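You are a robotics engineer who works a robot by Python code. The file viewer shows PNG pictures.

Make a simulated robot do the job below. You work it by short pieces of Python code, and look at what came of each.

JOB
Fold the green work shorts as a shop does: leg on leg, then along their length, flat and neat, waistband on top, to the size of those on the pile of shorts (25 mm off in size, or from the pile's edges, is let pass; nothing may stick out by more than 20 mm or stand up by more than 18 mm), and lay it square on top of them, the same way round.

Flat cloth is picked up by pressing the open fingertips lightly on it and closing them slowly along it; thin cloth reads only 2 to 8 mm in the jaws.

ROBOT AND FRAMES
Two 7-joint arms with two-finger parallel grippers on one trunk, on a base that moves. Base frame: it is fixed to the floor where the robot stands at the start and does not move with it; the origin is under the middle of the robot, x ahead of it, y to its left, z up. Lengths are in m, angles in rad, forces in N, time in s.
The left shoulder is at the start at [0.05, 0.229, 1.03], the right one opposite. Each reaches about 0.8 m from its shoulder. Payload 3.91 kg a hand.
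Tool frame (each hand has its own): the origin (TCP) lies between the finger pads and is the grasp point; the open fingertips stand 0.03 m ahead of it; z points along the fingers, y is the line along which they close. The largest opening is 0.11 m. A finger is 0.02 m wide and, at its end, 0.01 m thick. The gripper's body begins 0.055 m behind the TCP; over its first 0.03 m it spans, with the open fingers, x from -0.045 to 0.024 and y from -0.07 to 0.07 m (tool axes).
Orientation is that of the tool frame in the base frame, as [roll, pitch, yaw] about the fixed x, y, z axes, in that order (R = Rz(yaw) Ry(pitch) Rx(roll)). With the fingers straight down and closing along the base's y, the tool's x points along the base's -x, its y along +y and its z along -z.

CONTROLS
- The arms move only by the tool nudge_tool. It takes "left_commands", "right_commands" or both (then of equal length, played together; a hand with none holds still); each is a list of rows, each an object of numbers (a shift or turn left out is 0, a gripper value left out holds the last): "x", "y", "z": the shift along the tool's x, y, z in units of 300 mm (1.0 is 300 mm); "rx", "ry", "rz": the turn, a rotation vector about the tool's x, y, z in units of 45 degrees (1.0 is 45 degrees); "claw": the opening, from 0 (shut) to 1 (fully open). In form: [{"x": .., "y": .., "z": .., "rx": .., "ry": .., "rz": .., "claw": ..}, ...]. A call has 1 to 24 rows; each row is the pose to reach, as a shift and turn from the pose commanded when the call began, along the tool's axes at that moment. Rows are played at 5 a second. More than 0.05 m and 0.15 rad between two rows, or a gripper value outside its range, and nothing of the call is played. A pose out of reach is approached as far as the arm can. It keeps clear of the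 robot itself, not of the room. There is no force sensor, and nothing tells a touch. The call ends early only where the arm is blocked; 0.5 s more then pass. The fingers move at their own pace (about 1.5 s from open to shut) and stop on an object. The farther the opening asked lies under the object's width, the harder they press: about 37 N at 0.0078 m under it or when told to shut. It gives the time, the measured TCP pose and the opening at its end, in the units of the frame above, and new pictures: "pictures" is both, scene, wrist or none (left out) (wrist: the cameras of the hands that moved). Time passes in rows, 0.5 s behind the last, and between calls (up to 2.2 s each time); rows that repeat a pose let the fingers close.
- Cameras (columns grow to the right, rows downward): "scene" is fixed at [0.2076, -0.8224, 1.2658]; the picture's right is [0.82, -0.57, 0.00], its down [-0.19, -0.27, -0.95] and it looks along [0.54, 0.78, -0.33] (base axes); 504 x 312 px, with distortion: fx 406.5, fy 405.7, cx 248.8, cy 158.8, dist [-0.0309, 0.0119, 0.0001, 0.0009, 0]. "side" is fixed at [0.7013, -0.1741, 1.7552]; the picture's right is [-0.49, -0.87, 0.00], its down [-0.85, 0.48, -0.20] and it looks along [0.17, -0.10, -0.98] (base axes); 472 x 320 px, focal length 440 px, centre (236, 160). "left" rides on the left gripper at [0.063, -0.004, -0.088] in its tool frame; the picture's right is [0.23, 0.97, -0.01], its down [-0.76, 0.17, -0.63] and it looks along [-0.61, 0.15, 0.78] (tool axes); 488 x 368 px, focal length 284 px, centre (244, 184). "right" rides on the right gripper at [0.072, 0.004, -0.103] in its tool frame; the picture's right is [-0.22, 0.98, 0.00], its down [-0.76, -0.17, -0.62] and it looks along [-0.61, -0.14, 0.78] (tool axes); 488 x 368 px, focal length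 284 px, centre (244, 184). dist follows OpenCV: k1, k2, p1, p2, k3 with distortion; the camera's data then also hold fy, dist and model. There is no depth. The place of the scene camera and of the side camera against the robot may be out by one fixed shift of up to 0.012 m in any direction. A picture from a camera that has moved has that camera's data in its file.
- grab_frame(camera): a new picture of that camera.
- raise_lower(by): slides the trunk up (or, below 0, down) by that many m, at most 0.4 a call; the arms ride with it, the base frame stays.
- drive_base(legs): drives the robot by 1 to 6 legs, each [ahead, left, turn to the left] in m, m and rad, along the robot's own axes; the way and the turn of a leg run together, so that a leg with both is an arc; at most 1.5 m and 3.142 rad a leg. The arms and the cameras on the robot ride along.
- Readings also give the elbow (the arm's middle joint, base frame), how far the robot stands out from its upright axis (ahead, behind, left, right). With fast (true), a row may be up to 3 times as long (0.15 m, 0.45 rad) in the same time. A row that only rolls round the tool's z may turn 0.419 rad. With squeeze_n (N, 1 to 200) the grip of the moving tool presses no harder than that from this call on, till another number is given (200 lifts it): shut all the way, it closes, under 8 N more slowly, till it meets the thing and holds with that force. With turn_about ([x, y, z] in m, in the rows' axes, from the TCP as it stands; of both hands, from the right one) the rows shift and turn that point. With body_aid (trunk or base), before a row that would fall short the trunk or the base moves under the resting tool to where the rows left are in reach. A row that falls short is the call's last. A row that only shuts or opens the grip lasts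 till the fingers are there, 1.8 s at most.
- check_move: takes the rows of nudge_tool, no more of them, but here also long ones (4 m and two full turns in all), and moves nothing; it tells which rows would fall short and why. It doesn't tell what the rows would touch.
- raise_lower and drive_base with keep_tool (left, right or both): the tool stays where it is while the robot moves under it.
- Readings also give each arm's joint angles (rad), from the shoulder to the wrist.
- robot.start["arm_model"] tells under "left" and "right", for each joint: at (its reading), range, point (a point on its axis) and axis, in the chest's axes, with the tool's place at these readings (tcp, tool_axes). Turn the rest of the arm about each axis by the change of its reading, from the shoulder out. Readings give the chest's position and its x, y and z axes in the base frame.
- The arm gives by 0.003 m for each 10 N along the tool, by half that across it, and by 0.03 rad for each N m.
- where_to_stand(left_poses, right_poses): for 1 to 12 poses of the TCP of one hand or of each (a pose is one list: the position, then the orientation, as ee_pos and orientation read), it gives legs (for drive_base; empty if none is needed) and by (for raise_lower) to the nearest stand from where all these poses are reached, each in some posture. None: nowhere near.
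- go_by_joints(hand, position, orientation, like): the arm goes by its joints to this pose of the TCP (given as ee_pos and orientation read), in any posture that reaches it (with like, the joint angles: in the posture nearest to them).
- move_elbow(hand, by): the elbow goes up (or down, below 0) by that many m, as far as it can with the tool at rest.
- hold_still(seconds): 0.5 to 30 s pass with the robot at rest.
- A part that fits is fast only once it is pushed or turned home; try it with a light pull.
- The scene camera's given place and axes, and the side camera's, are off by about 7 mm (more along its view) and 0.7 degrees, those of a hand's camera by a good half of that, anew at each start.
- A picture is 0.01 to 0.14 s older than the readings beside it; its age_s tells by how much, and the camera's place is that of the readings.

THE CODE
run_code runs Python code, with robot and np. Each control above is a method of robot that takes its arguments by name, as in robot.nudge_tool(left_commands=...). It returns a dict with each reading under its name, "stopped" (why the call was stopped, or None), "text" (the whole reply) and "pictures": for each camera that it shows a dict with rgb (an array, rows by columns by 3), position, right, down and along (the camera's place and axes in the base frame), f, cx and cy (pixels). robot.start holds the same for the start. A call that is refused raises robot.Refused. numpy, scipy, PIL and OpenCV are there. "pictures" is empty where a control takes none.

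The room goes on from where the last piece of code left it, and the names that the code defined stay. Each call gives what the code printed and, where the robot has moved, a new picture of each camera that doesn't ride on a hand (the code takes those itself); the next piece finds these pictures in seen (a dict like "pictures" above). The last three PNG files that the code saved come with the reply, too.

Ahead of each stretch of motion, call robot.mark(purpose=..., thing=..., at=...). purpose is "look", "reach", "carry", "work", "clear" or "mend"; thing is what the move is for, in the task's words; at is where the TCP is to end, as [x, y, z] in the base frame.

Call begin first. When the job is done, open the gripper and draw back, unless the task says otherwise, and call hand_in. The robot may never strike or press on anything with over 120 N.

Request:
begin()

```text
The code runs in /workdir/runs/start0.
time: 0.0
left_ee_pos: [0.4751, 0.0793, 1.0632]
left_orientation: [-3.142, -0.009, -3.138]
left_width: 0.1099
left_joint angles: [1.866, 0.326, -1.274, 1.333, 1.78, -2.012, 1.101]
left_elbow: [0.3351, 0.3099, 1.1231]
right_ee_pos: [0.3396, -0.3381, 1.0972]
right_orientation: [-3.14, 0.0, 3.135]
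right_width: 0.1099
right_joint angles: [-0.08, 2.189, 0.552, 1.838, -0.848, 1.766, -2.59]
right_elbow: [0.0821, -0.4761, 1.216]
trunk travel left (down, up): [-0.25, 0.253]
robot x, y, heading: [0.003, -0.0033, -0.003]
stands out: [0.52, 0.3, 0.38, 0.55]
chest position: [-0.0002, -0.0, 1.03]
chest axes: [[1.0, 0.0, 0.0], [0.0, 1.0, 0.0], [0.0, 0.0, 1.0]]
at 0 s; pictures: scene, side
```

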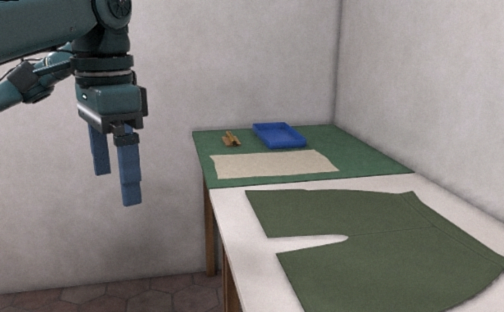

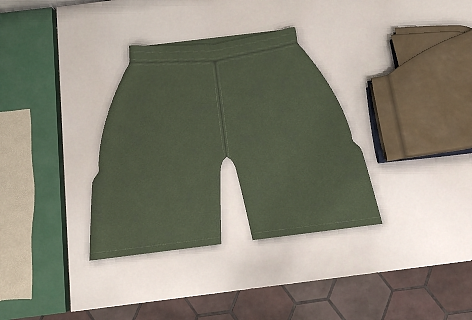

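```python
from PIL import Image
import json
s=robot.start
print(s.keys())
for k,p in s['pictures'].items():
    print(k,{a:b for a,b in p.items() if a!='rgb'})
print(s['arm_model'])
def save(p,name,sc=3,box=None):
    im=Image.fromarray(p['rgb'] if isinstance(p,dict) else p)
    if box: im=im.crop(box)
    im=im.resize((int(im.width*sc),int(im.height*sc)),Image.BICUBIC); im.save(name)
save(s['pictures']['side'],'side0.png')
save(s['pictures']['scene'],'scene0.png')
```

```text
dict_keys(['stopped', 'text', 'time', 'left_ee_pos', 'left_orientation', 'left_width', 'left_joint angles', 'left_elbow', 'right_ee_pos', 'right_orientation', 'right_width', 'right_joint angles', 'right_elbow', 'trunk travel left (down, up)', 'robot x, y, heading', 'stands out', 'chest position', 'chest axes', 'pictures', 'arm_model'])
scene {'position': array([ 0.2076, -0.8224,  1.2658]), 'right': array([ 0.8204, -0.5718,  0.    ]), 'down': array([-0.1859, -0.2668, -0.9457]), 'along': array([ 0.5407,  0.7758, -0.3252]), 'f': 406.5, 'cx': 248.8, 'cy': 158.8, 'fy': 405.7, 'dist': array([-0.0309,  0.0119,  0.0001,  0.0009,  0.    ]), 'model': 'radial', 'age_s': 0.114}
right {'position': array([ 0.2678, -0.3326,  1.2006]), 'right': array([ 0.2275,  0.9737, -0.0046]), 'down': array([ 0.7617, -0.175 ,  0.6239]), 'along': array([ 0.6066, -0.1455, -0.7816]), 'f': 284.0, 'cx': 244.0, 'cy': 184.0, 'age_s': 0.099}
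left {'position': array([0.4141, 0.0753, 1.1525]), 'right': array([-0.2304,  0.973 ,  0.0071]), 'down': array([0.7615, 0.1758, 0.6238]), 'along': array([ 0.6058,  0.1491, -0.7816]), 'f': 284.0, 'cx': 244.0, 'cy': 184.0, 'age_s': 0.125}
side {'position': array([ 0.7013, -0.1741,  1.7552]), 'right': array([-0.4908, -0.8713,  0.    ]), 'down': array([-0.8545,  0.4813, -0.1951]), 'along': array([ 0.17  , -0.0958, -0.9808]), 'f': 439.6, 'cx': 236.0, 'cy': 160.0, 'age_s': 0.113}
{'left': {'at': [1.86611, 0.32673, -1.27444, 1.33343, 1.77989, -2.01219, 1.1013], 'range': [[-1.15192, 2.96706], [-0.40143, 2.56563], [-2.56563, 2.56563], [0.03491, 2.51327], [-2.86234, 2.86234], [-2.00713, 2.00713], [-3.00197, 3.00197]], 'point': [[0.05, 0.1646, 0.0], [0.05, 0.229, 0.0], [0.1343, 0.2588, 0.0256], [0.3351, 0.3104, 0.0928], [0.3916, 0.2436, 0.1371], [0.4765, 0.0794, 0.2234], [0.476, 0.0794, 0.1684]], 'axis': [[0.0, -1.0, 0.0], [-0.291, 0.0, 0.9567], [-0.9061, -0.3209, -0.2756], [0.368, -0.2767, -0.8877], [-0.4159, 0.8049, -0.4233], [-0.8899, -0.456, 0.0071], [0.0083, -0.0006, 1.0]], 'slides': [False, False, False, False, False, False, False], 'tcp': [0.4749, 0.0795, 0.0334], 'tool_axes': [[-1.0, -0.004, 0.0083], [-0.004, 1.0, 0.0007], [-0.0083, 0.0006, -1.0]]}, 'right': {'at': [-0.07994, 2.18829, 0.55152, 1.83713, -0.84771, 1.76627, -2.59094], 'range': [[-1.15192, 2.96706], [-0.40143, 2.56563], [-2.56563, 2.56563], [0.03491, 2.51327], [-2.86234, 2.86234], [-2.00713, 2.00713], [-3.00197, 3.00197]], 'point': [[0.05, -0.1646, 0.0], [0.05, -0.229, 0.0], [0.0543, -0.3048, 0.0537], [0.082, -0.4757, 0.1861], [0.1682, -0.4411, 0.2176], [0.3395, -0.3376, 0.2571], [0.3395, -0.3378, 0.2021]], 'axis': [[0.0, -1.0, 0.0], [-0.9968, 0.0, 0.0798], [0.0462, -0.8154, 0.5771], [-0.4669, 0.4931, 0.7341], [0.8398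, 0.5074, 0.1934], [-0.5167, 0.8562, -0.0024], [0.0005, -0.0025, -1.0]], 'slides': [False, False, False, False, False, False, False], 'tcp': [0.3396, -0.3381, 0.0671], 'tool_axes': [[-1.0, 0.0077, -0.0005], [0.0077, 1.0, -0.0025], [0.0005, -0.0025, -1.0]]}}
at 0 s; pictures: side0.png, scene0.png
```

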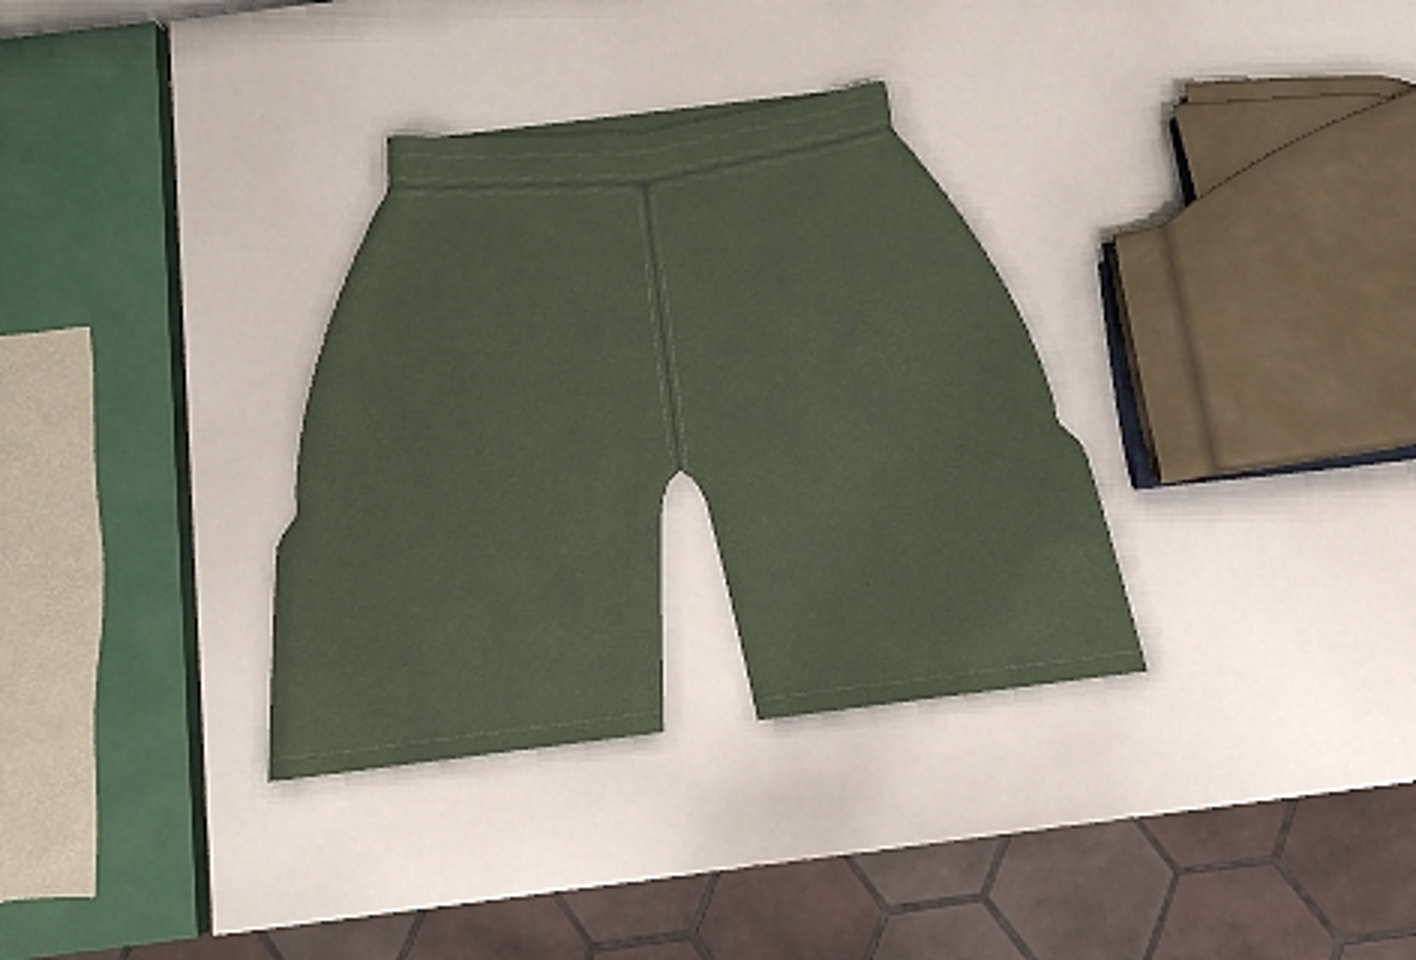

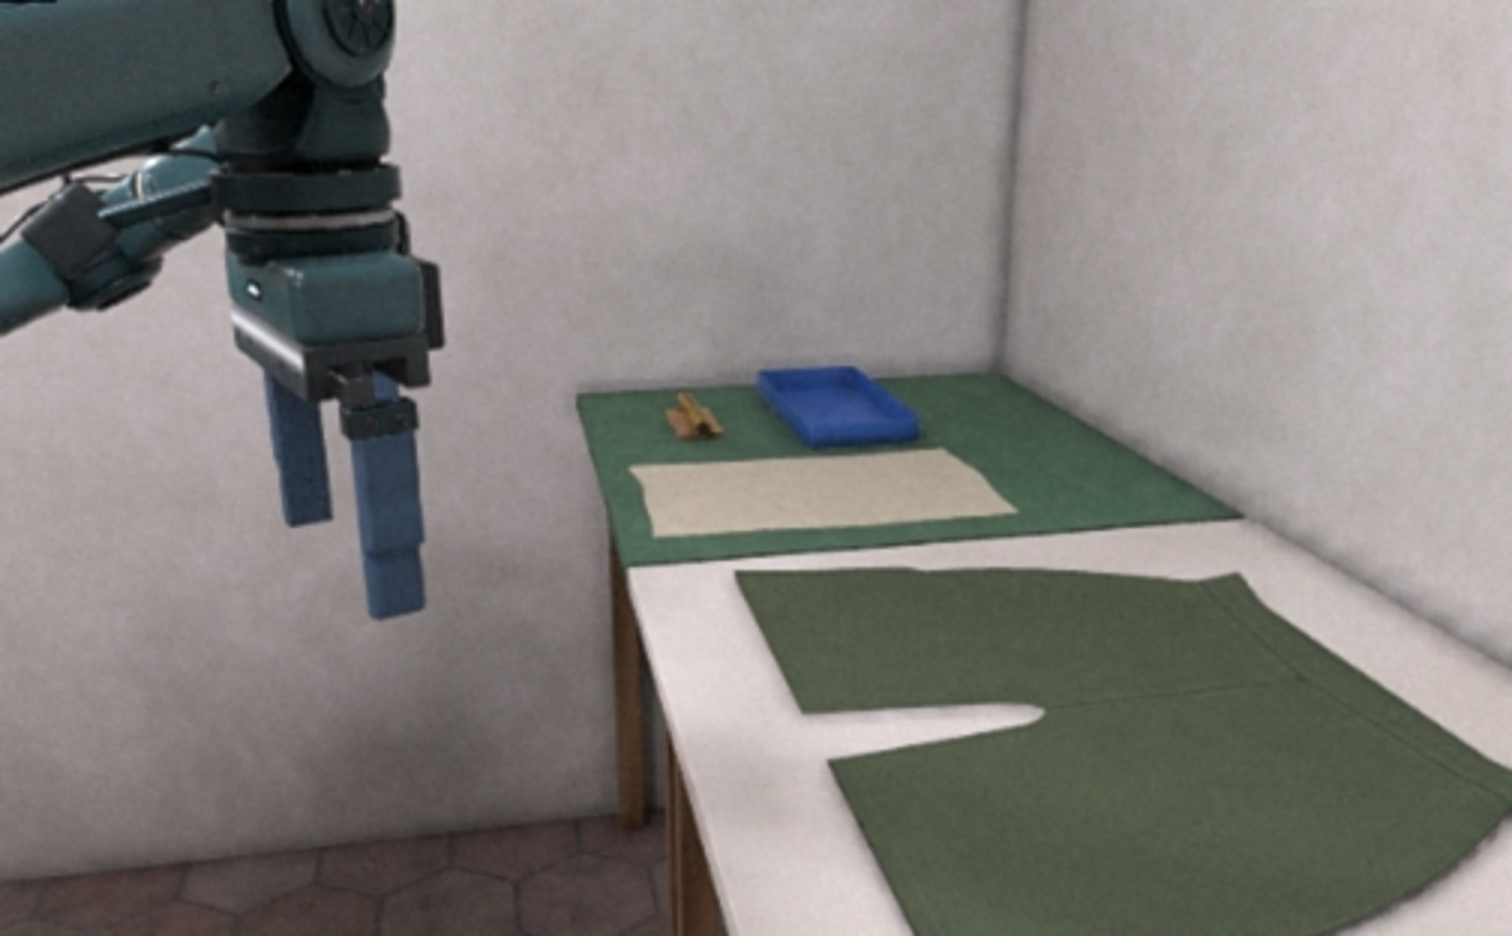

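```python
import cv2
def ray(p,u,v):
    fy=p.get('fy',p['f'])
    if 'dist' in p:
        K=np.array([[p['f'],0,p['cx']],[0,fy,p['cy']],[0,0,1.]])
        x,y=cv2.undistortPoints(np.array([[[u,v]]],float),K,np.array(p['dist'],float))[0,0]
    else: x,y=(u-p['cx'])/p['f'],(v-p['cy'])/fy
    d=np.array(p['along'])+x*np.array(p['right'])+y*np.array(p['down'])
    return np.array(p['position']),d/np.linalg.norm(d)
def onz(p,u,v,z):
    o,d=ray(p,u,v); return o+d*(z-o[2])/d[2]
def tri(*obs):
    A=np.zeros((3,3));b=np.zeros(3);R=[]
    for p,u,v in obs:
        o,d=ray(p,u,v);M=np.eye(3)-np.outer(d,d);A+=M;b+=M@o;R.append((o,M))
    X=np.linalg.solve(A,b)
    return X,[round(float(np.linalg.norm(M@(X-o))),4) for o,M in R]
def proj(p,X):
    d=np.array(X)-p['position'];z=d@p['along'];x=d@p['right']/z;y=d@p['down']/z
    if 'dist' in p:
        k=p['dist'];r2=x*x+y*y;f=1+k[0]*r2+k[1]*r2*r2
        x,y=x*f+2*k[2]*x*y+k[3]*(r2+2*x*x),y*f+k[2]*(r2+2*y*y)+2*k[3]*x*y
    return np.stack([p['cx']+p['f']*x,p['cy']+p.get('fy',p['f'])*y],-1)
np.set_printoptions(precision=4,suppress=True)
P0=s['pictures'];sd=P0['side'];sc=P0['scene']
for n,a,b in [('hemLout',(269,780),(735,572)),('hemLin',(664,731),(803,714)),('hemRin',(759,719),(828,761)),('crotch',(681,470),(1046,712)),('waistL',(388,137),(1240,573)),('tablecorner',(213,935),(627,568)),('tcfar',(170,22),(1245,518)),('cloth',(97,897),(653,536)),('cloth2',(90,326),(1018,512))]:
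    print(n,*tri((sd,a[0]/3,a[1]/3),(sc,b[0]/3,b[1]/3)))
save(P0['left'],'l0.png',2);save(P0['right'],'r0.png',2)
```

```text
hemLout [0.8384 0.1125 0.7766] [0.0056, 0.0056]
hemLin [ 0.7262 -0.1518  0.7763] [0.0026, 0.0026]
hemRin [ 0.6997 -0.2165  0.7764] [0.0027, 0.0027]
crotch [ 0.8896 -0.2572  0.7736] [0.0018, 0.0018]
waistL [ 1.2415 -0.1881  0.7805] [0.0054, 0.0054]
tablecorner [0.7615 0.1959 0.7707] [0.0053, 0.0053]
tcfar [ 1.4274 -0.0751  0.7637] [0.0021, 0.0021]
cloth [0.8267 0.2559 0.7717] [0.0066, 0.0066]
cloth2 [1.2214 0.0878 0.7652] [0.0046, 0.0046]
at 0 s; pictures: l0.png, r0.png
```

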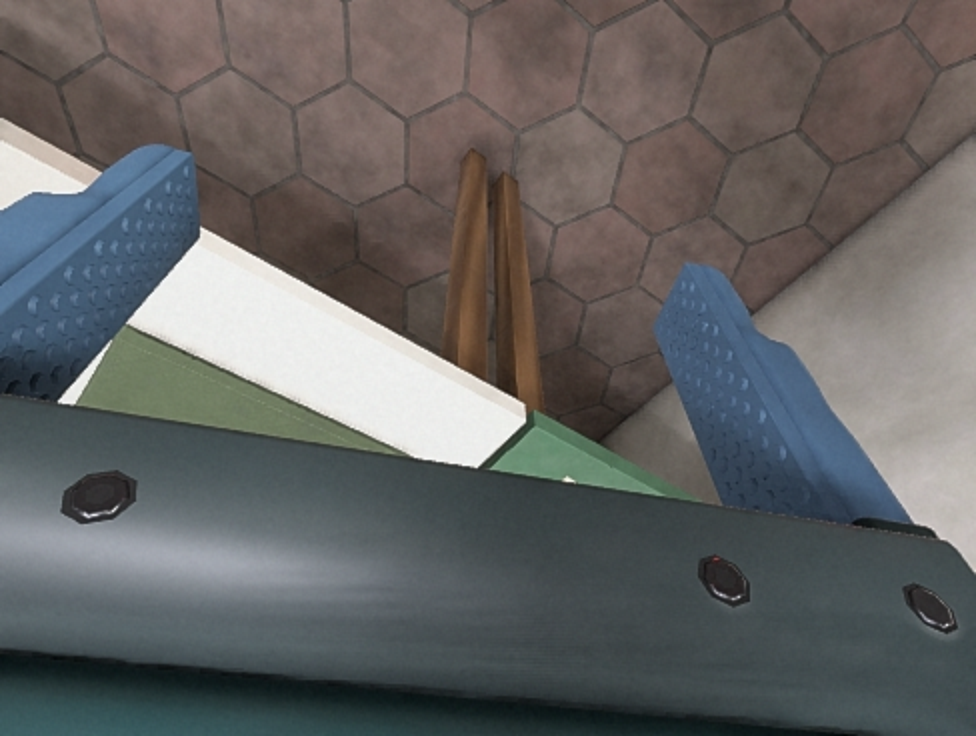

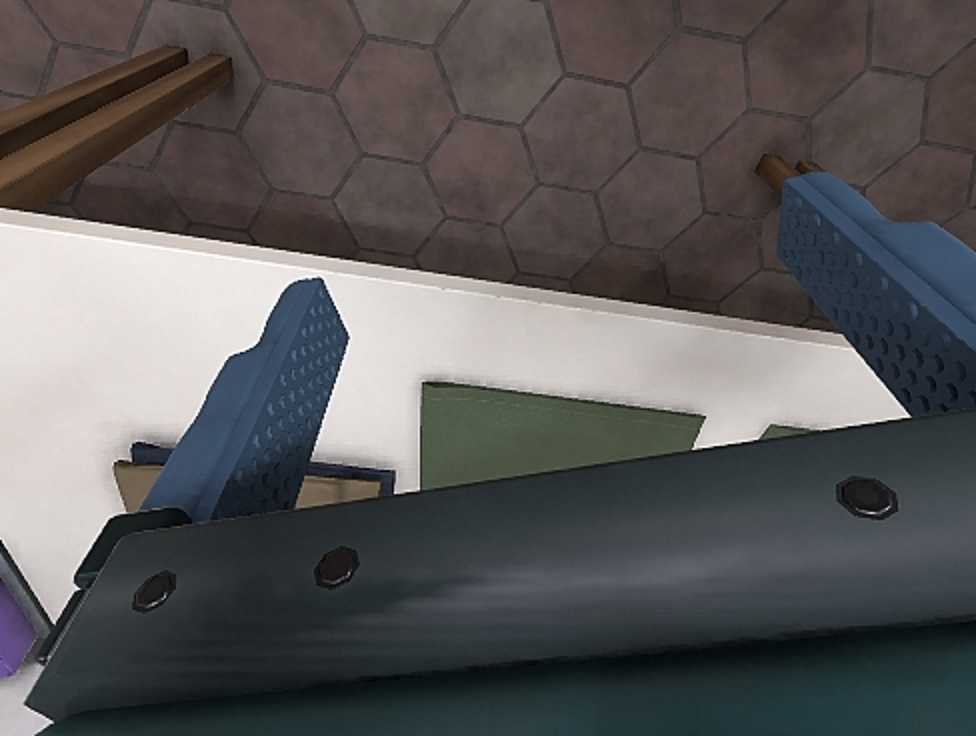

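```python
L0=P0['left'];R0=P0['right']
print('hemLin',*tri((sd,664/3,731/3),(sc,803/3,714/3),(L0,127/2,325/2),(R0,768/2,425/2)))
print('hemLin sd,L',*tri((sd,664/3,731/3),(L0,127/2,325/2)))
print('hemRin',*tri((sd,759/3,719/3),(sc,828/3,761/3),(R0,706/2,416/2)))
print('hemRout',*tri((sd,1146/3,670/3),(R0,423/2,381/2)))
print('corner',*tri((sd,213/3,935/3),(sc,627/3,568/3),(L0,527/2,417/2)))
print('pile brown',*tri((sd,1161/3,484/3),(R0,380/2,484/2)))
print('pile blue',*tri((sd,1135/3,488/3),(R0,394/2,472/2)))
ZT=0.772
a=onz(sd,213/3,935/3,ZT);b=onz(sd,1416/3,783/3,ZT);print(a,b,np.degrees(np.arctan2(*(a-b)[[1,0]])))
for n,a in [('hemLout',(269,780)),('hemLin',(664,731)),('hemRin',(759,719)),('hemRout',(1146,670)),('crotch',(681,470)),('waistL',(388,137)),('waistR',(884,82)),('waistC',(643,130))]:
    print(n,onz(sd,a[0]/3,a[1]/3,0.776))
```

```text
hemLin [ 0.7292 -0.148   0.7757] [0.0055, 0.0031, 0.0044, 0.0048]
hemLin sd,L [ 0.7266 -0.1468  0.7745] [0.0041, 0.0041]
hemRin [ 0.7007 -0.2143  0.779 ] [0.0031, 0.0048, 0.0052]
hemRout [ 0.5901 -0.475   0.7878] [0.0018, 0.0018]
corner [0.7613 0.1969 0.7693] [0.0049, 0.0059, 0.0013]
pile brown [ 0.7002 -0.5535  0.8078] [0.0005, 0.0005]
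pile blue [ 0.7072 -0.5432  0.7873] [0.0005, 0.0005]
[0.757  0.1986 0.772 ] [ 0.4235 -0.6083  0.772 ] 67.5417338833695
hemLout [0.8341 0.116  0.776 ]
hemLin [ 0.7241 -0.1502  0.776 ]
hemRin [ 0.6976 -0.2148  0.776 ]
hemRout [ 0.5886 -0.4806  0.776 ]
crotch [ 0.8878 -0.2557  0.776 ]
waistL [ 1.2397 -0.1842  0.776 ]
waistR [ 1.0862 -0.5536  0.776 ]
waistC [ 1.145  -0.3644  0.776 ]
at 0 s; pictures: none, as the robot has not moved
```

```python
from PIL import ImageDraw
TH=np.radians(-22.46)
RT=np.array([[np.cos(TH),-np.sin(TH),0],[np.sin(TH),np.cos(TH),0],[0,0,1]])
def T2B(p): return np.asarray(p,float)@RT.T
def B2T(p): return np.asarray(p,float)@RT
def rect(p,z,xr=(0.55,1.4),yr=(-0.6,0.55),res=0.001,grid=0.05,name=None,pts=None):
    xs=np.arange(xr[1],xr[0],-res);ys=np.arange(yr[1],yr[0],-res)
    X,Y=np.meshgrid(xs,ys,indexing='ij')
    Pw=T2B(np.stack([X,Y,np.full_like(X,z)],-1))
    uv=proj(p,Pw).astype(np.float32)
    bad=((Pw-p['position'])@p['along'])<0.02
    uv[bad]=-10
    img=cv2.remap(p['rgb'],uv[...,0],uv[...,1],cv2.INTER_CUBIC)
    if name:
        im=Image.fromarray(img);d=ImageDraw.Draw(im,'RGBA')
        if grid:
            for x in np.arange(np.ceil(xr[0]/grid)*grid,xr[1],grid):
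                r=(xr[1]-x)/res;d.line([(0,r),(im.width,r)],fill=(0,255,255,60));d.text((2,r),'%.2f'%x,fill=(255,0,0))
            for y in np.arange(np.ceil(yr[0]/grid)*grid,yr[1],grid):
                c=(yr[1]-y)/res;d.line([(c,0),(c,im.height)],fill=(0,255,255,60));d.text((c,2),'%.2f'%y,fill=(255,0,0))
        if pts is not None:
            for poly in pts:
                q=[((yr[1]-a[1])/res,(xr[1]-a[0])/res) for a in poly]
                if len(q)>1:d.line(q,fill=(255,0,0,200))
                for c,r in q:d.ellipse([c-2,r-2,c+2,r+2],fill=(255,0,0,200))
        im.save(name)
    return img
rect(sd,0.776,name='rect0.png')
rect(sd,0.81,xr=(0.75,1.2),yr=(-0.65,-0.15),res=0.0005,name='rect1.png')
rect(R0,0.80,xr=(0.55,1.2),yr=(-0.9,0.2),res=0.001,name='rect2.png')
for n,a in [('hemLout',(269,780)),('hemLin',(664,731)),('hemRin',(759,719)),('hemRout',(1146,670)),('crotch',(681,470)),('waistL',(388,137)),('waistR',(884,82)),('waistC',(643,130))]:
    print(n,B2T(onz(sd,a[0]/3,a[1]/3,0.776)))
```

```text
hemLout [0.7265 0.4258 0.776 ]
hemLin [0.7266 0.1379 0.776 ]
hemRin [0.7268 0.068  0.776 ]
hemRout [ 0.7276 -0.2193  0.776 ]
crotch [0.9181 0.1029 0.776 ]
waistL [1.216  0.3034 0.776 ]
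waistR [ 1.2153 -0.0967  0.776 ]
waistC [1.1974 0.1006 0.776 ]
at 0 s; pictures: rect0.png, rect1.png, rect2.png
```

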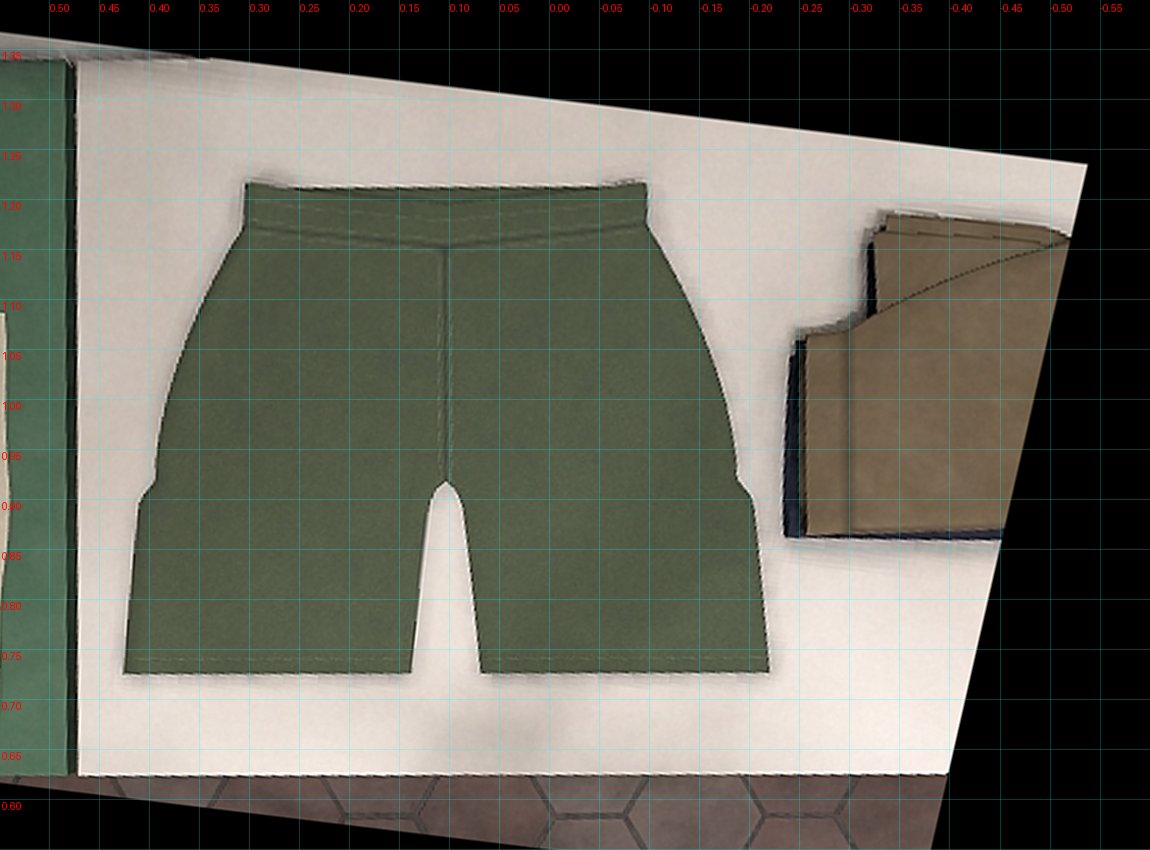

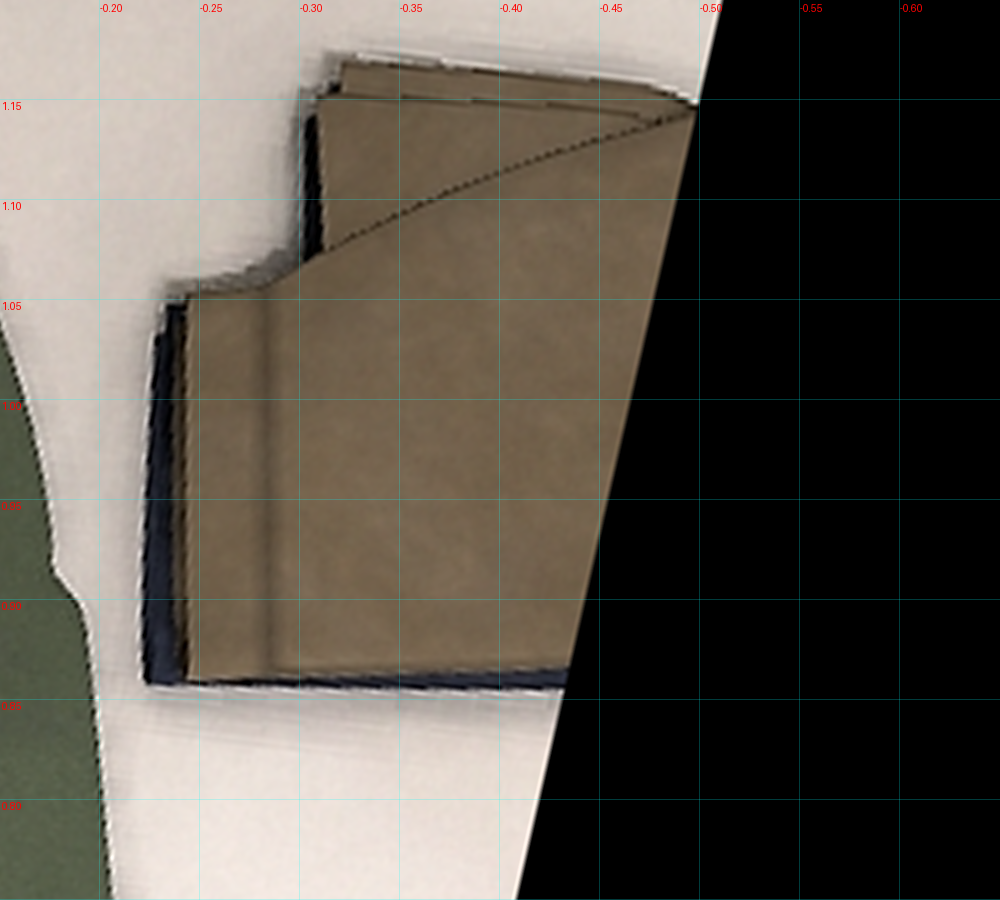

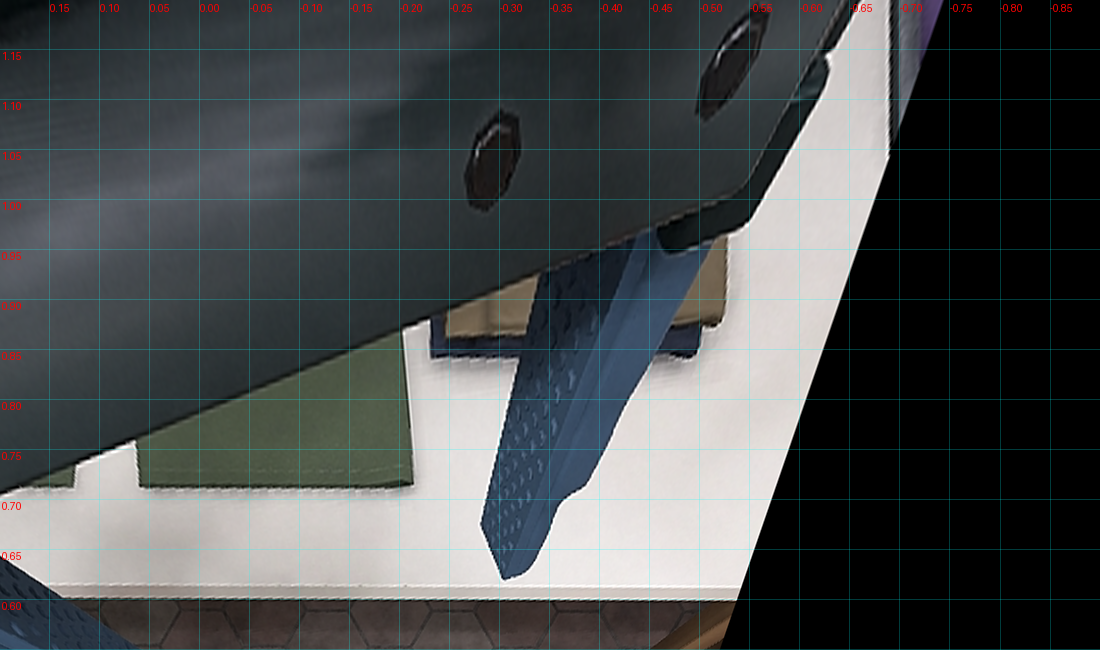

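```python
from scipy.spatial.transform import Rotation as Rot
def Rz(a): return Rot.from_euler('z',a,degrees=True).as_matrix()
def Ry(a): return Rot.from_euler('y',a,degrees=True).as_matrix()
def Rx(a): return Rot.from_euler('x',a,degrees=True).as_matrix()
RD=np.diag([-1.,1,-1])
def poseB(pT,R_T): return list(map(float,T2B(pT)))+list(map(float,Rot.from_matrix(RT@R_T).as_euler('xyz')))
def standT(r):
    x,y,h=s['robot x, y, heading']
    for a,l,t in r['legs']:
        if abs(t)<1e-6: dx,dy=a,l
        else: dx,dy=(a*np.sin(t)-l*(1-np.cos(t)))/t,(a*(1-np.cos(t))+l*np.sin(t))/t
        x+=dx*np.cos(h)-dy*np.sin(h);y+=dx*np.sin(h)+dy*np.cos(h);h+=t
    return B2T([x,y,0])[:2],np.degrees(h-TH)
for x in [0.9,1.0,1.1,1.15,1.2,1.25]:
  for tilt in [0,30]:
    r=robot.where_to_stand(left_poses=[poseB([x,0.3,0.8],Ry(-tilt)@RD)],right_poses=[poseB([x,-0.1,0.8],Ry(-tilt)@RD)])
    print(x,tilt,r['text'].replace('\n',' | '), standT(r) if r.get('legs') is not None else None)
```

```text
0.9 0 legs: [[0.375, -0.15, 0.0], [0.0, 0.0, -0.262]] | by: 0.0 (array([0.4079, 0.0015]), np.float64(7.276618429033186))
0.9 30 legs: [[0.375, -0.075, 0.0]] | by: 0.0 (array([0.3795, 0.0709]), np.float64(22.288112661460755))
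1.0 0 legs: [[0.45, -0.15, 0.0], [0.0, 0.0, -0.262]] | by: 0.0 (array([0.4773, 0.03  ]), np.float64(7.276618429033186))
1.0 30 legs: [[0.375, -0.15, 0.0], [0.0, 0.0, -0.262]] | by: 0.0 (array([0.4079, 0.0015]), np.float64(7.276618429033186))
1.1 0 legs: None | by: None None
1.1 30 legs: [[0.45, -0.15, 0.0], [0.0, 0.0, -0.262]] | by: 0.0 (array([0.4773, 0.03  ]), np.float64(7.276618429033186))
1.15 0 legs: None | by: None None
1.15 30 legs: [[0.45, -0.15, 0.0], [0.0, 0.0, -0.262]] | by: 0.0 (array([0.4773, 0.03  ]), np.float64(7.276618429033186))
1.2 0 legs: None | by: None None
1.2 30 legs: None | by: None None
1.25 0 legs: None | by: None None
1.25 30 legs: None | by: None None
at 0 s; pictures: scene, side
```

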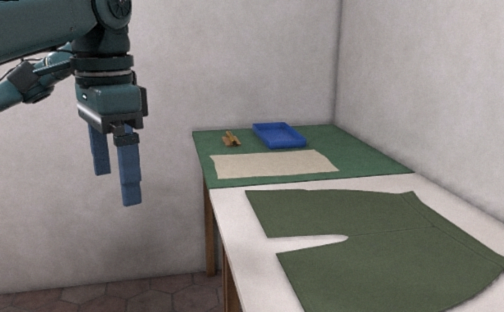

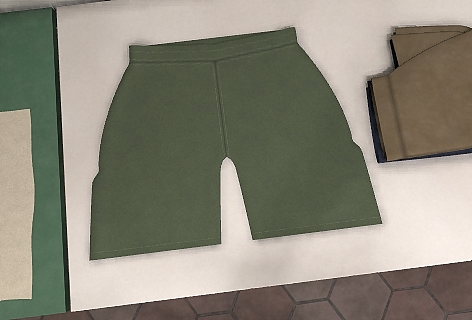

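```python
AM=s['arm_model']
def fk(h,q,full=False):
    m=AM[h];R=np.eye(3);t=np.zeros(3);pts=[];axs=[]
    for i in range(7):
        p=R@np.array(m['point'][i])+t;a=R@np.array(m['axis'][i]);a/=np.linalg.norm(a)
        pts.append(p);axs.append(a)
        Q=Rot.from_rotvec(a*(q[i]-m['at'][i])).as_matrix()
        R=Q@R;t=Q@(t-p)+p
    P=R@np.array(m['tcp'])+t;Rt=R@np.array(m['tool_axes']).T
    return (P,Rt,np.array(pts),np.array(axs)) if full else (P,Rt)
for h in ['left','right']:
    P,Rt,pts,axs=fk(h,np.zeros(7),True);print(h,P,'\n',Rt,'\n',pts,'\n',axs)
import time
t0=time.time()
for x in [1.1,1.15,1.2,1.25,1.3]:
  for tilt in [0,35]:
    for y in [0.1,-0.1]:
      r=robot.where_to_stand(right_poses=[poseB([x,y,0.8],Ry(-tilt)@RD)])
      print(x,y,tilt,r['text'].replace('\n',' | '), standT(r) if r.get('legs') is not None else None)
print(time.time()-t0)
```

```text
left [ 0.0498  0.229  -0.8001] 
 [[-1.     -0.0001 -0.0001]
 [-0.0001  1.     -0.0001]
 [ 0.0001 -0.0001 -1.    ]] 
 [[ 0.05    0.1646  0.    ]
 [ 0.05    0.229   0.    ]
 [ 0.05    0.2289 -0.093 ]
 [ 0.0699  0.229  -0.31  ]
 [ 0.0499  0.229  -0.406 ]
 [ 0.0498  0.2291 -0.6101]
 [ 0.0498  0.229  -0.6651]] 
 [[ 0.     -1.      0.    ]
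 [ 1.      0.     -0.    ]
 [ 0.      0.      1.    ]
 [ 0.0001 -1.      0.    ]
 [ 0.0001  0.      1.    ]
 [ 0.0002 -1.      0.0001]
 [ 0.0001  0.0001  1.    ]]
right [ 0.0502 -0.2289 -0.8001] 
 [[-1.     -0.0001  0.0002]
 [-0.0001  1.      0.0001]
 [-0.0001  0.0001 -1.    ]] 
 [[ 0.05   -0.1646  0.    ]
 [ 0.05   -0.229   0.    ]
 [ 0.05   -0.229  -0.093 ]
 [ 0.07   -0.229  -0.31  ]
 [ 0.0501 -0.2289 -0.4061]
 [ 0.0501 -0.2289 -0.6101]
 [ 0.0502 -0.2289 -0.6651]] 
 [[ 0.     -1.      0.    ]
 [-1.      0.     -0.0001]
 [ 0.0001  0.0001 -1.    ]
 [ 0.     -1.     -0.0001]
 [ 0.0002  0.     -1.    ]
 [ 0.0001 -1.     -0.0001]
 [ 0.0002  0.0001 -1.    ]]
1.1 0.1 0 legs: [[0.45, 0.0, 0.0], [0.0, 0.0, 0.524]] | by: 0.0 (array([0.4204, 0.1688]), np.float64(52.3111011263159))
1.1 -0.1 0 legs: [[0.375, -0.15, 0.0], [0.0, 0.0, 0.524]] | by: 0.0 (array([0.4079, 0.0015]), np.float64(52.3111011263159))
1.1 0.1 35 legs: [[0.45, 0.0, 0.0]] | by: 0.0 (array([0.4204, 0.1688]), np.float64(22.288112661460755))
1.1 -0.1 35 legs: [[0.375, -0.075, 0.0]] | by: 0.0 (array([0.3795, 0.0709]), np.float64(22.288112661460755))
1.15 0.1 0 legs: [[0.45, 0.0, 0.0], [0.0, 0.0, 0.524]] | by: 0.0 (array([0.4204, 0.1688]), np.float64(52.3111011263159))
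1.15 -0.1 0 legs: [[0.375, -0.225, 0.0], [0.0, 0.0, 1.047]] | by: 0.0 (array([ 0.4364, -0.0679]), np.float64(82.27679381165795))
1.15 0.1 35 legs: [[0.45, 0.0, 0.0], [0.0, 0.0, 0.262]] | by: 0.0 (array([0.4204, 0.1688]), np.float64(37.299606893888324))
1.15 -0.1 35 legs: [[0.45, -0.075, 0.0]] | by: 0.0 (array([0.4489, 0.0994]), np.float64(22.288112661460755))
1.2 0.1 0 legs: [[0.45, 0.0, 0.0], [0.0, 0.0, 0.524]] | by: 0.0 (array([0.4204, 0.1688]), np.float64(52.3111011263159))
1.2 -0.1 0 legs: [[0.375, -0.225, 0.0], [0.0, 0.0, 1.047]] | by: 0.0 (array([ 0.4364, -0.0679]), np.float64(82.27679381165795))
1.2 0.1 35 legs: [[0.45, 0.0, 0.0], [0.0, 0.0, 0.524]] | by: 0.0 (array([0.4204, 0.1688]), np.float64(52.3111011263159))
1.2 -0.1 35 legs: [[0.375, -0.15, 0.0], [0.0, 0.0, 0.524]] | by: 0.0 (array([0.4079, 0.0015]), np.float64(52.3111011263159))
1.25 0.1 0 legs: None | by: None None
1.25 -0.1 0 legs: None | by: None None
1.25 0.1 35 legs: [[0.45, 0.0, 0.0], [0.0, 0.0, 0.524]] | by: 0.0 (array([0.4204, 0.1688]), np.float64(52.3111011263159))
1.25 -0.1 35 legs: [[0.375, -0.225, 0.0], [0.0, 0.0, 1.047]] | by: 0.0 (array([ 0.4364, -0.0679]), np.float64(82.27679381165795))
1.3 0.1 0 legs: None | by: None None
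1.3 -0.1 0 legs: None | by: None None
1.3 0.1 35 legs: [[0.45, 0.0, 0.0], [0.0, 0.0, 0.524]] | by: 0.0 (array([0.4204, 0.1688]), np.float64(52.3111011263159))
1.3 -0.1 35 legs: [[0.375, -0.225, 0.0], [0.0, 0.0, 1.047]] | by: 0.0 (array([ 0.4364, -0.0679]), np.float64(82.27679381165795))
11.170822143554688
at 0 s; pictures: scene, side
```

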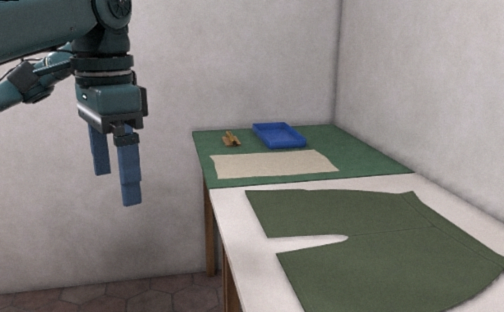

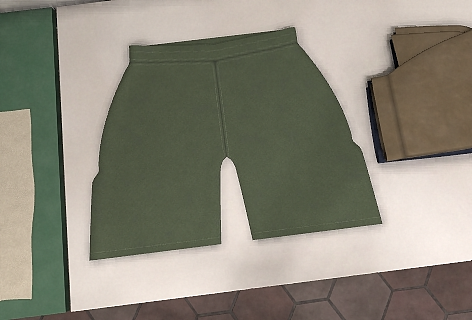

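```python
def probe(i,j,k,d=0.565):
    bx,by,h=0.075*i,0.075*j,15*k
    out={}
    for hand,sg in [('left',1),('right',-1)]:
        sh=np.array([bx,by,1.03])+Rz(h)@np.array([0.05,0.229*sg,0]);ps=[]
        for az in [-20*sg,30*sg,80*sg]:
            w=sh+Rz(h+az)@np.array([d,0,0]);R=Rz(h+az)@Ry(-45)@RD
            ps.append(list(map(float,w+0.19*R[:,2]))+list(map(float,Rot.from_matrix(R).as_euler('xyz'))))
        out[hand+'_poses']=ps
    r=robot.where_to_stand(**out)
    print('want',B2T([bx,by,0])[:2],round(h+22.3),'->',standT(r) if r.get('legs') is not None else None,r.get('by'))
for k in [-1,0,1,2]:
    for i,j in [(6,0),(5,-3),(6,-1),(7,1),(6,-2),(7,0),(7,-1)]:
        probe(i,j,k)
```

```text
want [0.4159 0.1719] 7 -> (array([0.4204, 0.1688]), np.float64(7.276618429033186)) 0.0
want [ 0.4325 -0.0647] 7 -> (array([ 0.4364, -0.0679]), np.float64(7.276618429033186)) 0.0
want [0.4445 0.1026] 7 -> (array([0.4489, 0.0994]), np.float64(7.276618429033186)) 0.0
want [0.4565 0.2699] 7 -> None None
want [0.4732 0.0333] 7 -> (array([0.4773, 0.03  ]), np.float64(7.276618429033186)) 0.0
want [0.4852 0.2006] 7 -> None None
want [0.5138 0.1313] 7 -> None None
want [0.4159 0.1719] 22 -> (array([0.4204, 0.1688]), np.float64(22.288112661460755)) 0.0
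want [ 0.4325 -0.0647] 22 -> (array([ 0.4364, -0.0679]), np.float64(22.288112661460755)) 0.0
want [0.4445 0.1026] 22 -> (array([0.4489, 0.0994]), np.float64(22.288112661460755)) 0.0
want [0.4565 0.2699] 22 -> None None
want [0.4732 0.0333] 22 -> None None
want [0.4852 0.2006] 22 -> None None
want [0.5138 0.1313] 22 -> None None
want [0.4159 0.1719] 37 -> (array([0.4204, 0.1688]), np.float64(37.299606893888324)) 0.0
want [ 0.4325 -0.0647] 37 -> None None
want [0.4445 0.1026] 37 -> None None
want [0.4565 0.2699] 37 -> None None
want [0.4732 0.0333] 37 -> None None
want [0.4852 0.2006] 37 -> None None
want [0.5138 0.1313] 37 -> None None
want [0.4159 0.1719] 52 -> (array([0.4204, 0.1688]), np.float64(52.3111011263159)) 0.0
want [ 0.4325 -0.0647] 52 -> None None
want [0.4445 0.1026] 52 -> None None
want [0.4565 0.2699] 52 -> None None
want [0.4732 0.0333] 52 -> None None
want [0.4852 0.2006] 52 -> None None
want [0.5138 0.1313] 52 -> None None
at 0 s; pictures: scene, side
```

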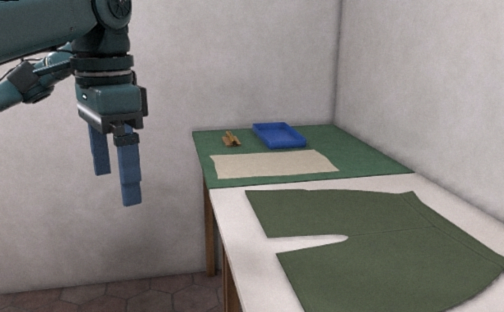

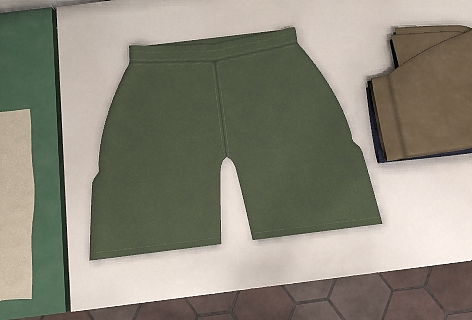

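```python
LIM=np.array(AM['left']['range'])
def wrap(a): return (a+np.pi)%(2*np.pi)-np.pi
def rx(a):c,s_=np.cos(a),np.sin(a);return np.array([[1,0,0],[0,c,-s_],[0,s_,c]])
def ry(a):c,s_=np.cos(a),np.sin(a);return np.array([[c,0,s_],[0,1,0],[-s_,0,c]])
def rz(a):c,s_=np.cos(a),np.sin(a);return np.array([[c,-s_,0],[s_,c,0],[0,0,1]])
EU=np.array([0.02,0,-0.31]);EF=np.array([-0.02,0,-0.30])
def fk2(h,q):
    sg=1 if h=='left' else -1
    S=np.array([0.05,0.229*sg,0]);R3=ry(-q[0])@rx(sg*q[1])@rz(sg*q[2]);E=S+R3@EU;R4=R3@ry(-q[3]);W=E+R4@EF
    R=R4@rz(sg*q[4])@ry(-q[5])@rz(sg*q[6])@RD
    return W+0.19*R[:,2],R,S,E,W
for h in AM: print(fk2(h,AM[h]['at'])[:2],AM[h]['tcp'])
def iks(h,P,R,sw=np.radians(np.arange(-30,181,6))):
    sg=1 if h=='left' else -1
    S=np.array([0.05,0.229*sg,0]);W=P-0.19*R[:,2];v=W-S;d=np.linalg.norm(v)
    qs=np.linspace(0.14,2.513,300);ds=np.sqrt((0.02-0.02*np.cos(qs)+0.3*np.sin(qs))**2+(-0.31-0.02*np.sin(qs)-0.3*np.cos(qs))**2)
    if d>ds[0] or d<ds[-1]: return d,[]
    q4=np.interp(-d,-ds,qs);w0=EU+ry(-q4)@EF;n0=w0/np.linalg.norm(w0);e0=EU-n0*(EU@n0);e0/=np.linalg.norm(e0)
    n=v/d;dn=np.array([0,0,-1.])+n*n[2];dn/=np.linalg.norm(dn);ou=np.cross(n,dn)*sg
    out=[]
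    for a in sw:
        e=np.cos(a)*dn+np.sin(a)*ou
        R3=np.stack([n,e,np.cross(n,e)],1)@np.stack([n0,e0,np.cross(n0,e0)],0)
        a1,a2,a3=Rot.from_matrix(R3).as_euler('YXZ')
        M=(R3@ry(-q4)).T@R@RD.T
        b1,b2,b3=Rot.from_matrix(M).as_euler('ZYZ')
        for sh in [(-a1,sg*a2,sg*a3),(wrap(-a1+np.pi),wrap(sg*(np.pi-a2)),wrap(sg*a3+np.pi))]:
            for wb,wr in enumerate([(sg*b1,-b2,sg*b3),(wrap(sg*b1+np.pi),b2,wrap(sg*b3+np.pi))]):
                q=np.array([*sh,q4,*wr]);m=np.minimum(q-LIM[:,0],LIM[:,1]-q);m[3]=1
                if m.min()>0: out.append((np.degrees(a),wb,q,m.min(),S+R3@EU,W))
    return d,out
def toC(st,pT,R_T):
    Rm=Rz(st[2]).T
    return Rm@(np.array(pT)-np.array([st[0],st[1],st[3]])),Rm@R_T
def rep(st,h,pT,R_T,lab=''):
    d,o=iks(h,*toC(st,pT,R_T));t=''
    for wb in (0,1):
        oo=[x for x in o if x[1]==wb]
        if oo:
            b=max(oo,key=lambda x:x[3]);t+=' | J6%s sw %d..%d best %d m%.2f q%s'%('-+'[wb],min(x[0] for x in oo),max(x[0] for x in oo),b[0],b[3],np.round(b[2],1))
    print(lab,h[0],'d=%.3f'%d,t)
def tool(pitch=0,roll=0,yaw=0): return Rx(roll)@Ry(-pitch)@Rz(yaw)@RD
def tcp(tip,R): return np.array(tip)-0.03*R[:,2]
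for st in [(0.41,0.15,40,1.03),(0.41,0.15,50,1.03)]:
    print(st)
    R=tool(0);rep(st,'left',tcp([0.75,0.41,0.775],R),R)
    for pt in (0,20,30):
        R=tool(pt);rep(st,'right',tcp([1.195,0.29,0.775],R),R,pt)
for st in [(0.41,-0.3,40,1.03),(0.41,-0.3,50,1.03),(0.41,-0.2,40,1.03)]:
    print(st)
    R=tool(0,45);rep(st,'left',tcp([0.75,-0.21,0.79],R),R)
    for pt in (0,20,30):
        R=tool(pt,45);rep(st,'right',tcp([1.195,-0.09,0.79],R),R,pt)
print(tool(20,45))
```

```text
(array([0.4749, 0.0795, 0.0334]), array([[-1.    , -0.0041, -0.0082],
       [-0.0041,  1.    ,  0.0007],
       [ 0.0082,  0.0008, -1.    ]])) [0.4749, 0.0795, 0.0334]
(array([ 0.3396, -0.3381,  0.0671]), array([[-1.    ,  0.0077,  0.0004],
       [ 0.0077,  1.    , -0.0025],
       [-0.0004, -0.0025, -1.    ]])) [0.3396, -0.3381, 0.0671]
(0.41, 0.15, 40, 1.03)
 l d=0.453  | J6- sw 54..162 best 102 m0.59 q[ 1.7  0.2 -1.8  1.6  1.7 -1.4  0.7] | J6+ sw 54..162 best 96 m0.56 q[ 1.6  0.2 -1.7  1.6 -1.6  1.4 -2.4]
0 r d=0.664 
20 r d=0.598  | J6- sw -29..144 best 96 m0.79 q[ 1.5  0.5 -1.7  0.6  1.4 -1.2  0.8] | J6+ sw -29..144 best 102 m0.70 q[ 1.5  0.5 -1.8  0.6 -1.7  1.2 -2.3]
30 r d=0.569  | J6- sw -29..138 best 96 m0.85 q[ 1.5  0.6 -1.7  0.9  1.1 -1.2  1.1] | J6+ sw -29..138 best 96 m0.85 q[ 1.5  0.6 -1.7  0.9 -2.   1.2 -2. ]
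(0.41, 0.15, 50, 1.03)
 l d=0.490  | J6- sw 48..162 best 84 m0.38 q[ 1.4 -0.  -1.5  1.4  1.4 -1.6  0.6] | J6+ sw 48..156 best 84 m0.38 q[ 1.4 -0.  -1.5  1.4 -1.7  1.6 -2.6]
0 r d=0.630 
20 r d=0.563  | J6- sw -29..132 best 96 m0.76 q[ 1.5  0.9 -1.7  0.9  1.3 -1.2  1. ] | J6+ sw -29..132 best 96 m0.76 q[ 1.5  0.9 -1.7  0.9 -1.8  1.2 -2.1]
30 r d=0.533  | J6- sw -29..150 best 96 m0.81 q[ 1.5  0.9 -1.7  1.2  1.1 -1.2  1.2] | J6+ sw -29..150 best 96 m0.81 q[ 1.5  0.9 -1.7  1.2 -2.   1.2 -1.9]
(0.41, -0.3, 40, 1.03)
 l d=0.532 
0 r d=0.637 
20 r d=0.571  | J6- sw -29..126 best 54 m1.00 q[ 1.1  0.6 -0.7  0.9  1.3 -0.9  0.8] | J6+ sw -18..138 best 72 m0.65 q[ 1.2  0.7 -1.1  0.9 -1.6  0.8 -2.4]
30 r d=0.546  | J6- sw -29..138 best 48 m1.00 q[ 0.9  0.6 -0.6  1.1  0.9 -0.8  1. ] | J6+ sw -12..138 best 90 m1.00 q[ 1.3  0.8 -1.5  1.1 -1.8  0.5 -1.9]
(0.41, -0.3, 50, 1.03)
 l d=0.551 
0 r d=0.606  | J6- sw -29..114 best 72 m0.82 q[ 1.3  0.8 -1.1  0.4  2.  -1.2  0.3] | J6+ sw -24..119 best 48 m0.17 q[ 1.2  0.7 -0.6  0.4 -1.6  1.3 -2.8]
20 r d=0.539  | J6- sw -29..168 best 48 m1.00 q[ 0.8  0.8 -0.3  1.1  1.2 -1.   0.8] | J6+ sw -18..168 best 78 m0.78 q[ 1.   1.  -1.   1.1 -1.6  0.7 -2.2]
30 r d=0.513  | J6- sw -29..162 best 36 m1.00 q[ 0.6  0.7 -0.1  1.3  0.8 -1.   1. ] | J6+ sw -12..162 best 96 m0.96 q[ 1.3  1.1 -1.6  1.3 -1.9  0.5 -1.7]
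(0.41, -0.2, 40, 1.03)
 l d=0.590 
0 r d=0.613 
20 r d=0.543  | J6- sw -29..126 best 54 m1.00 q[ 0.9  0.8 -0.5  1.1  1.3 -1.   0.7] | J6+ sw -24..126 best 72 m0.58 q[ 1.   1.  -0.9  1.1 -1.5  0.8 -2.4]
30 r d=0.515  | J6- sw -29..162 best 42 m1.00 q[ 0.7  0.7 -0.2  1.3  1.  -1.   0.9] | J6+ sw -18..162 best 96 m0.99 q[ 1.3  1.1 -1.6  1.3 -1.6  0.4 -2. ]
[[-0.9397  0.      0.342 ]
 [ 0.2418  0.7071  0.6645]
 [-0.2418  0.7071 -0.6645]]
at 0 s; pictures: none, as the robot has not moved
```

```python
save(R0,'z1.png',7,(180,170,370,260))
save(R0,'z2.png',7,(40,205,220,275))
save(sc,'z3.png',5,(230,170,504,312))
```

```text
at 0 s; pictures: z1.png, z2.png, z3.png
```

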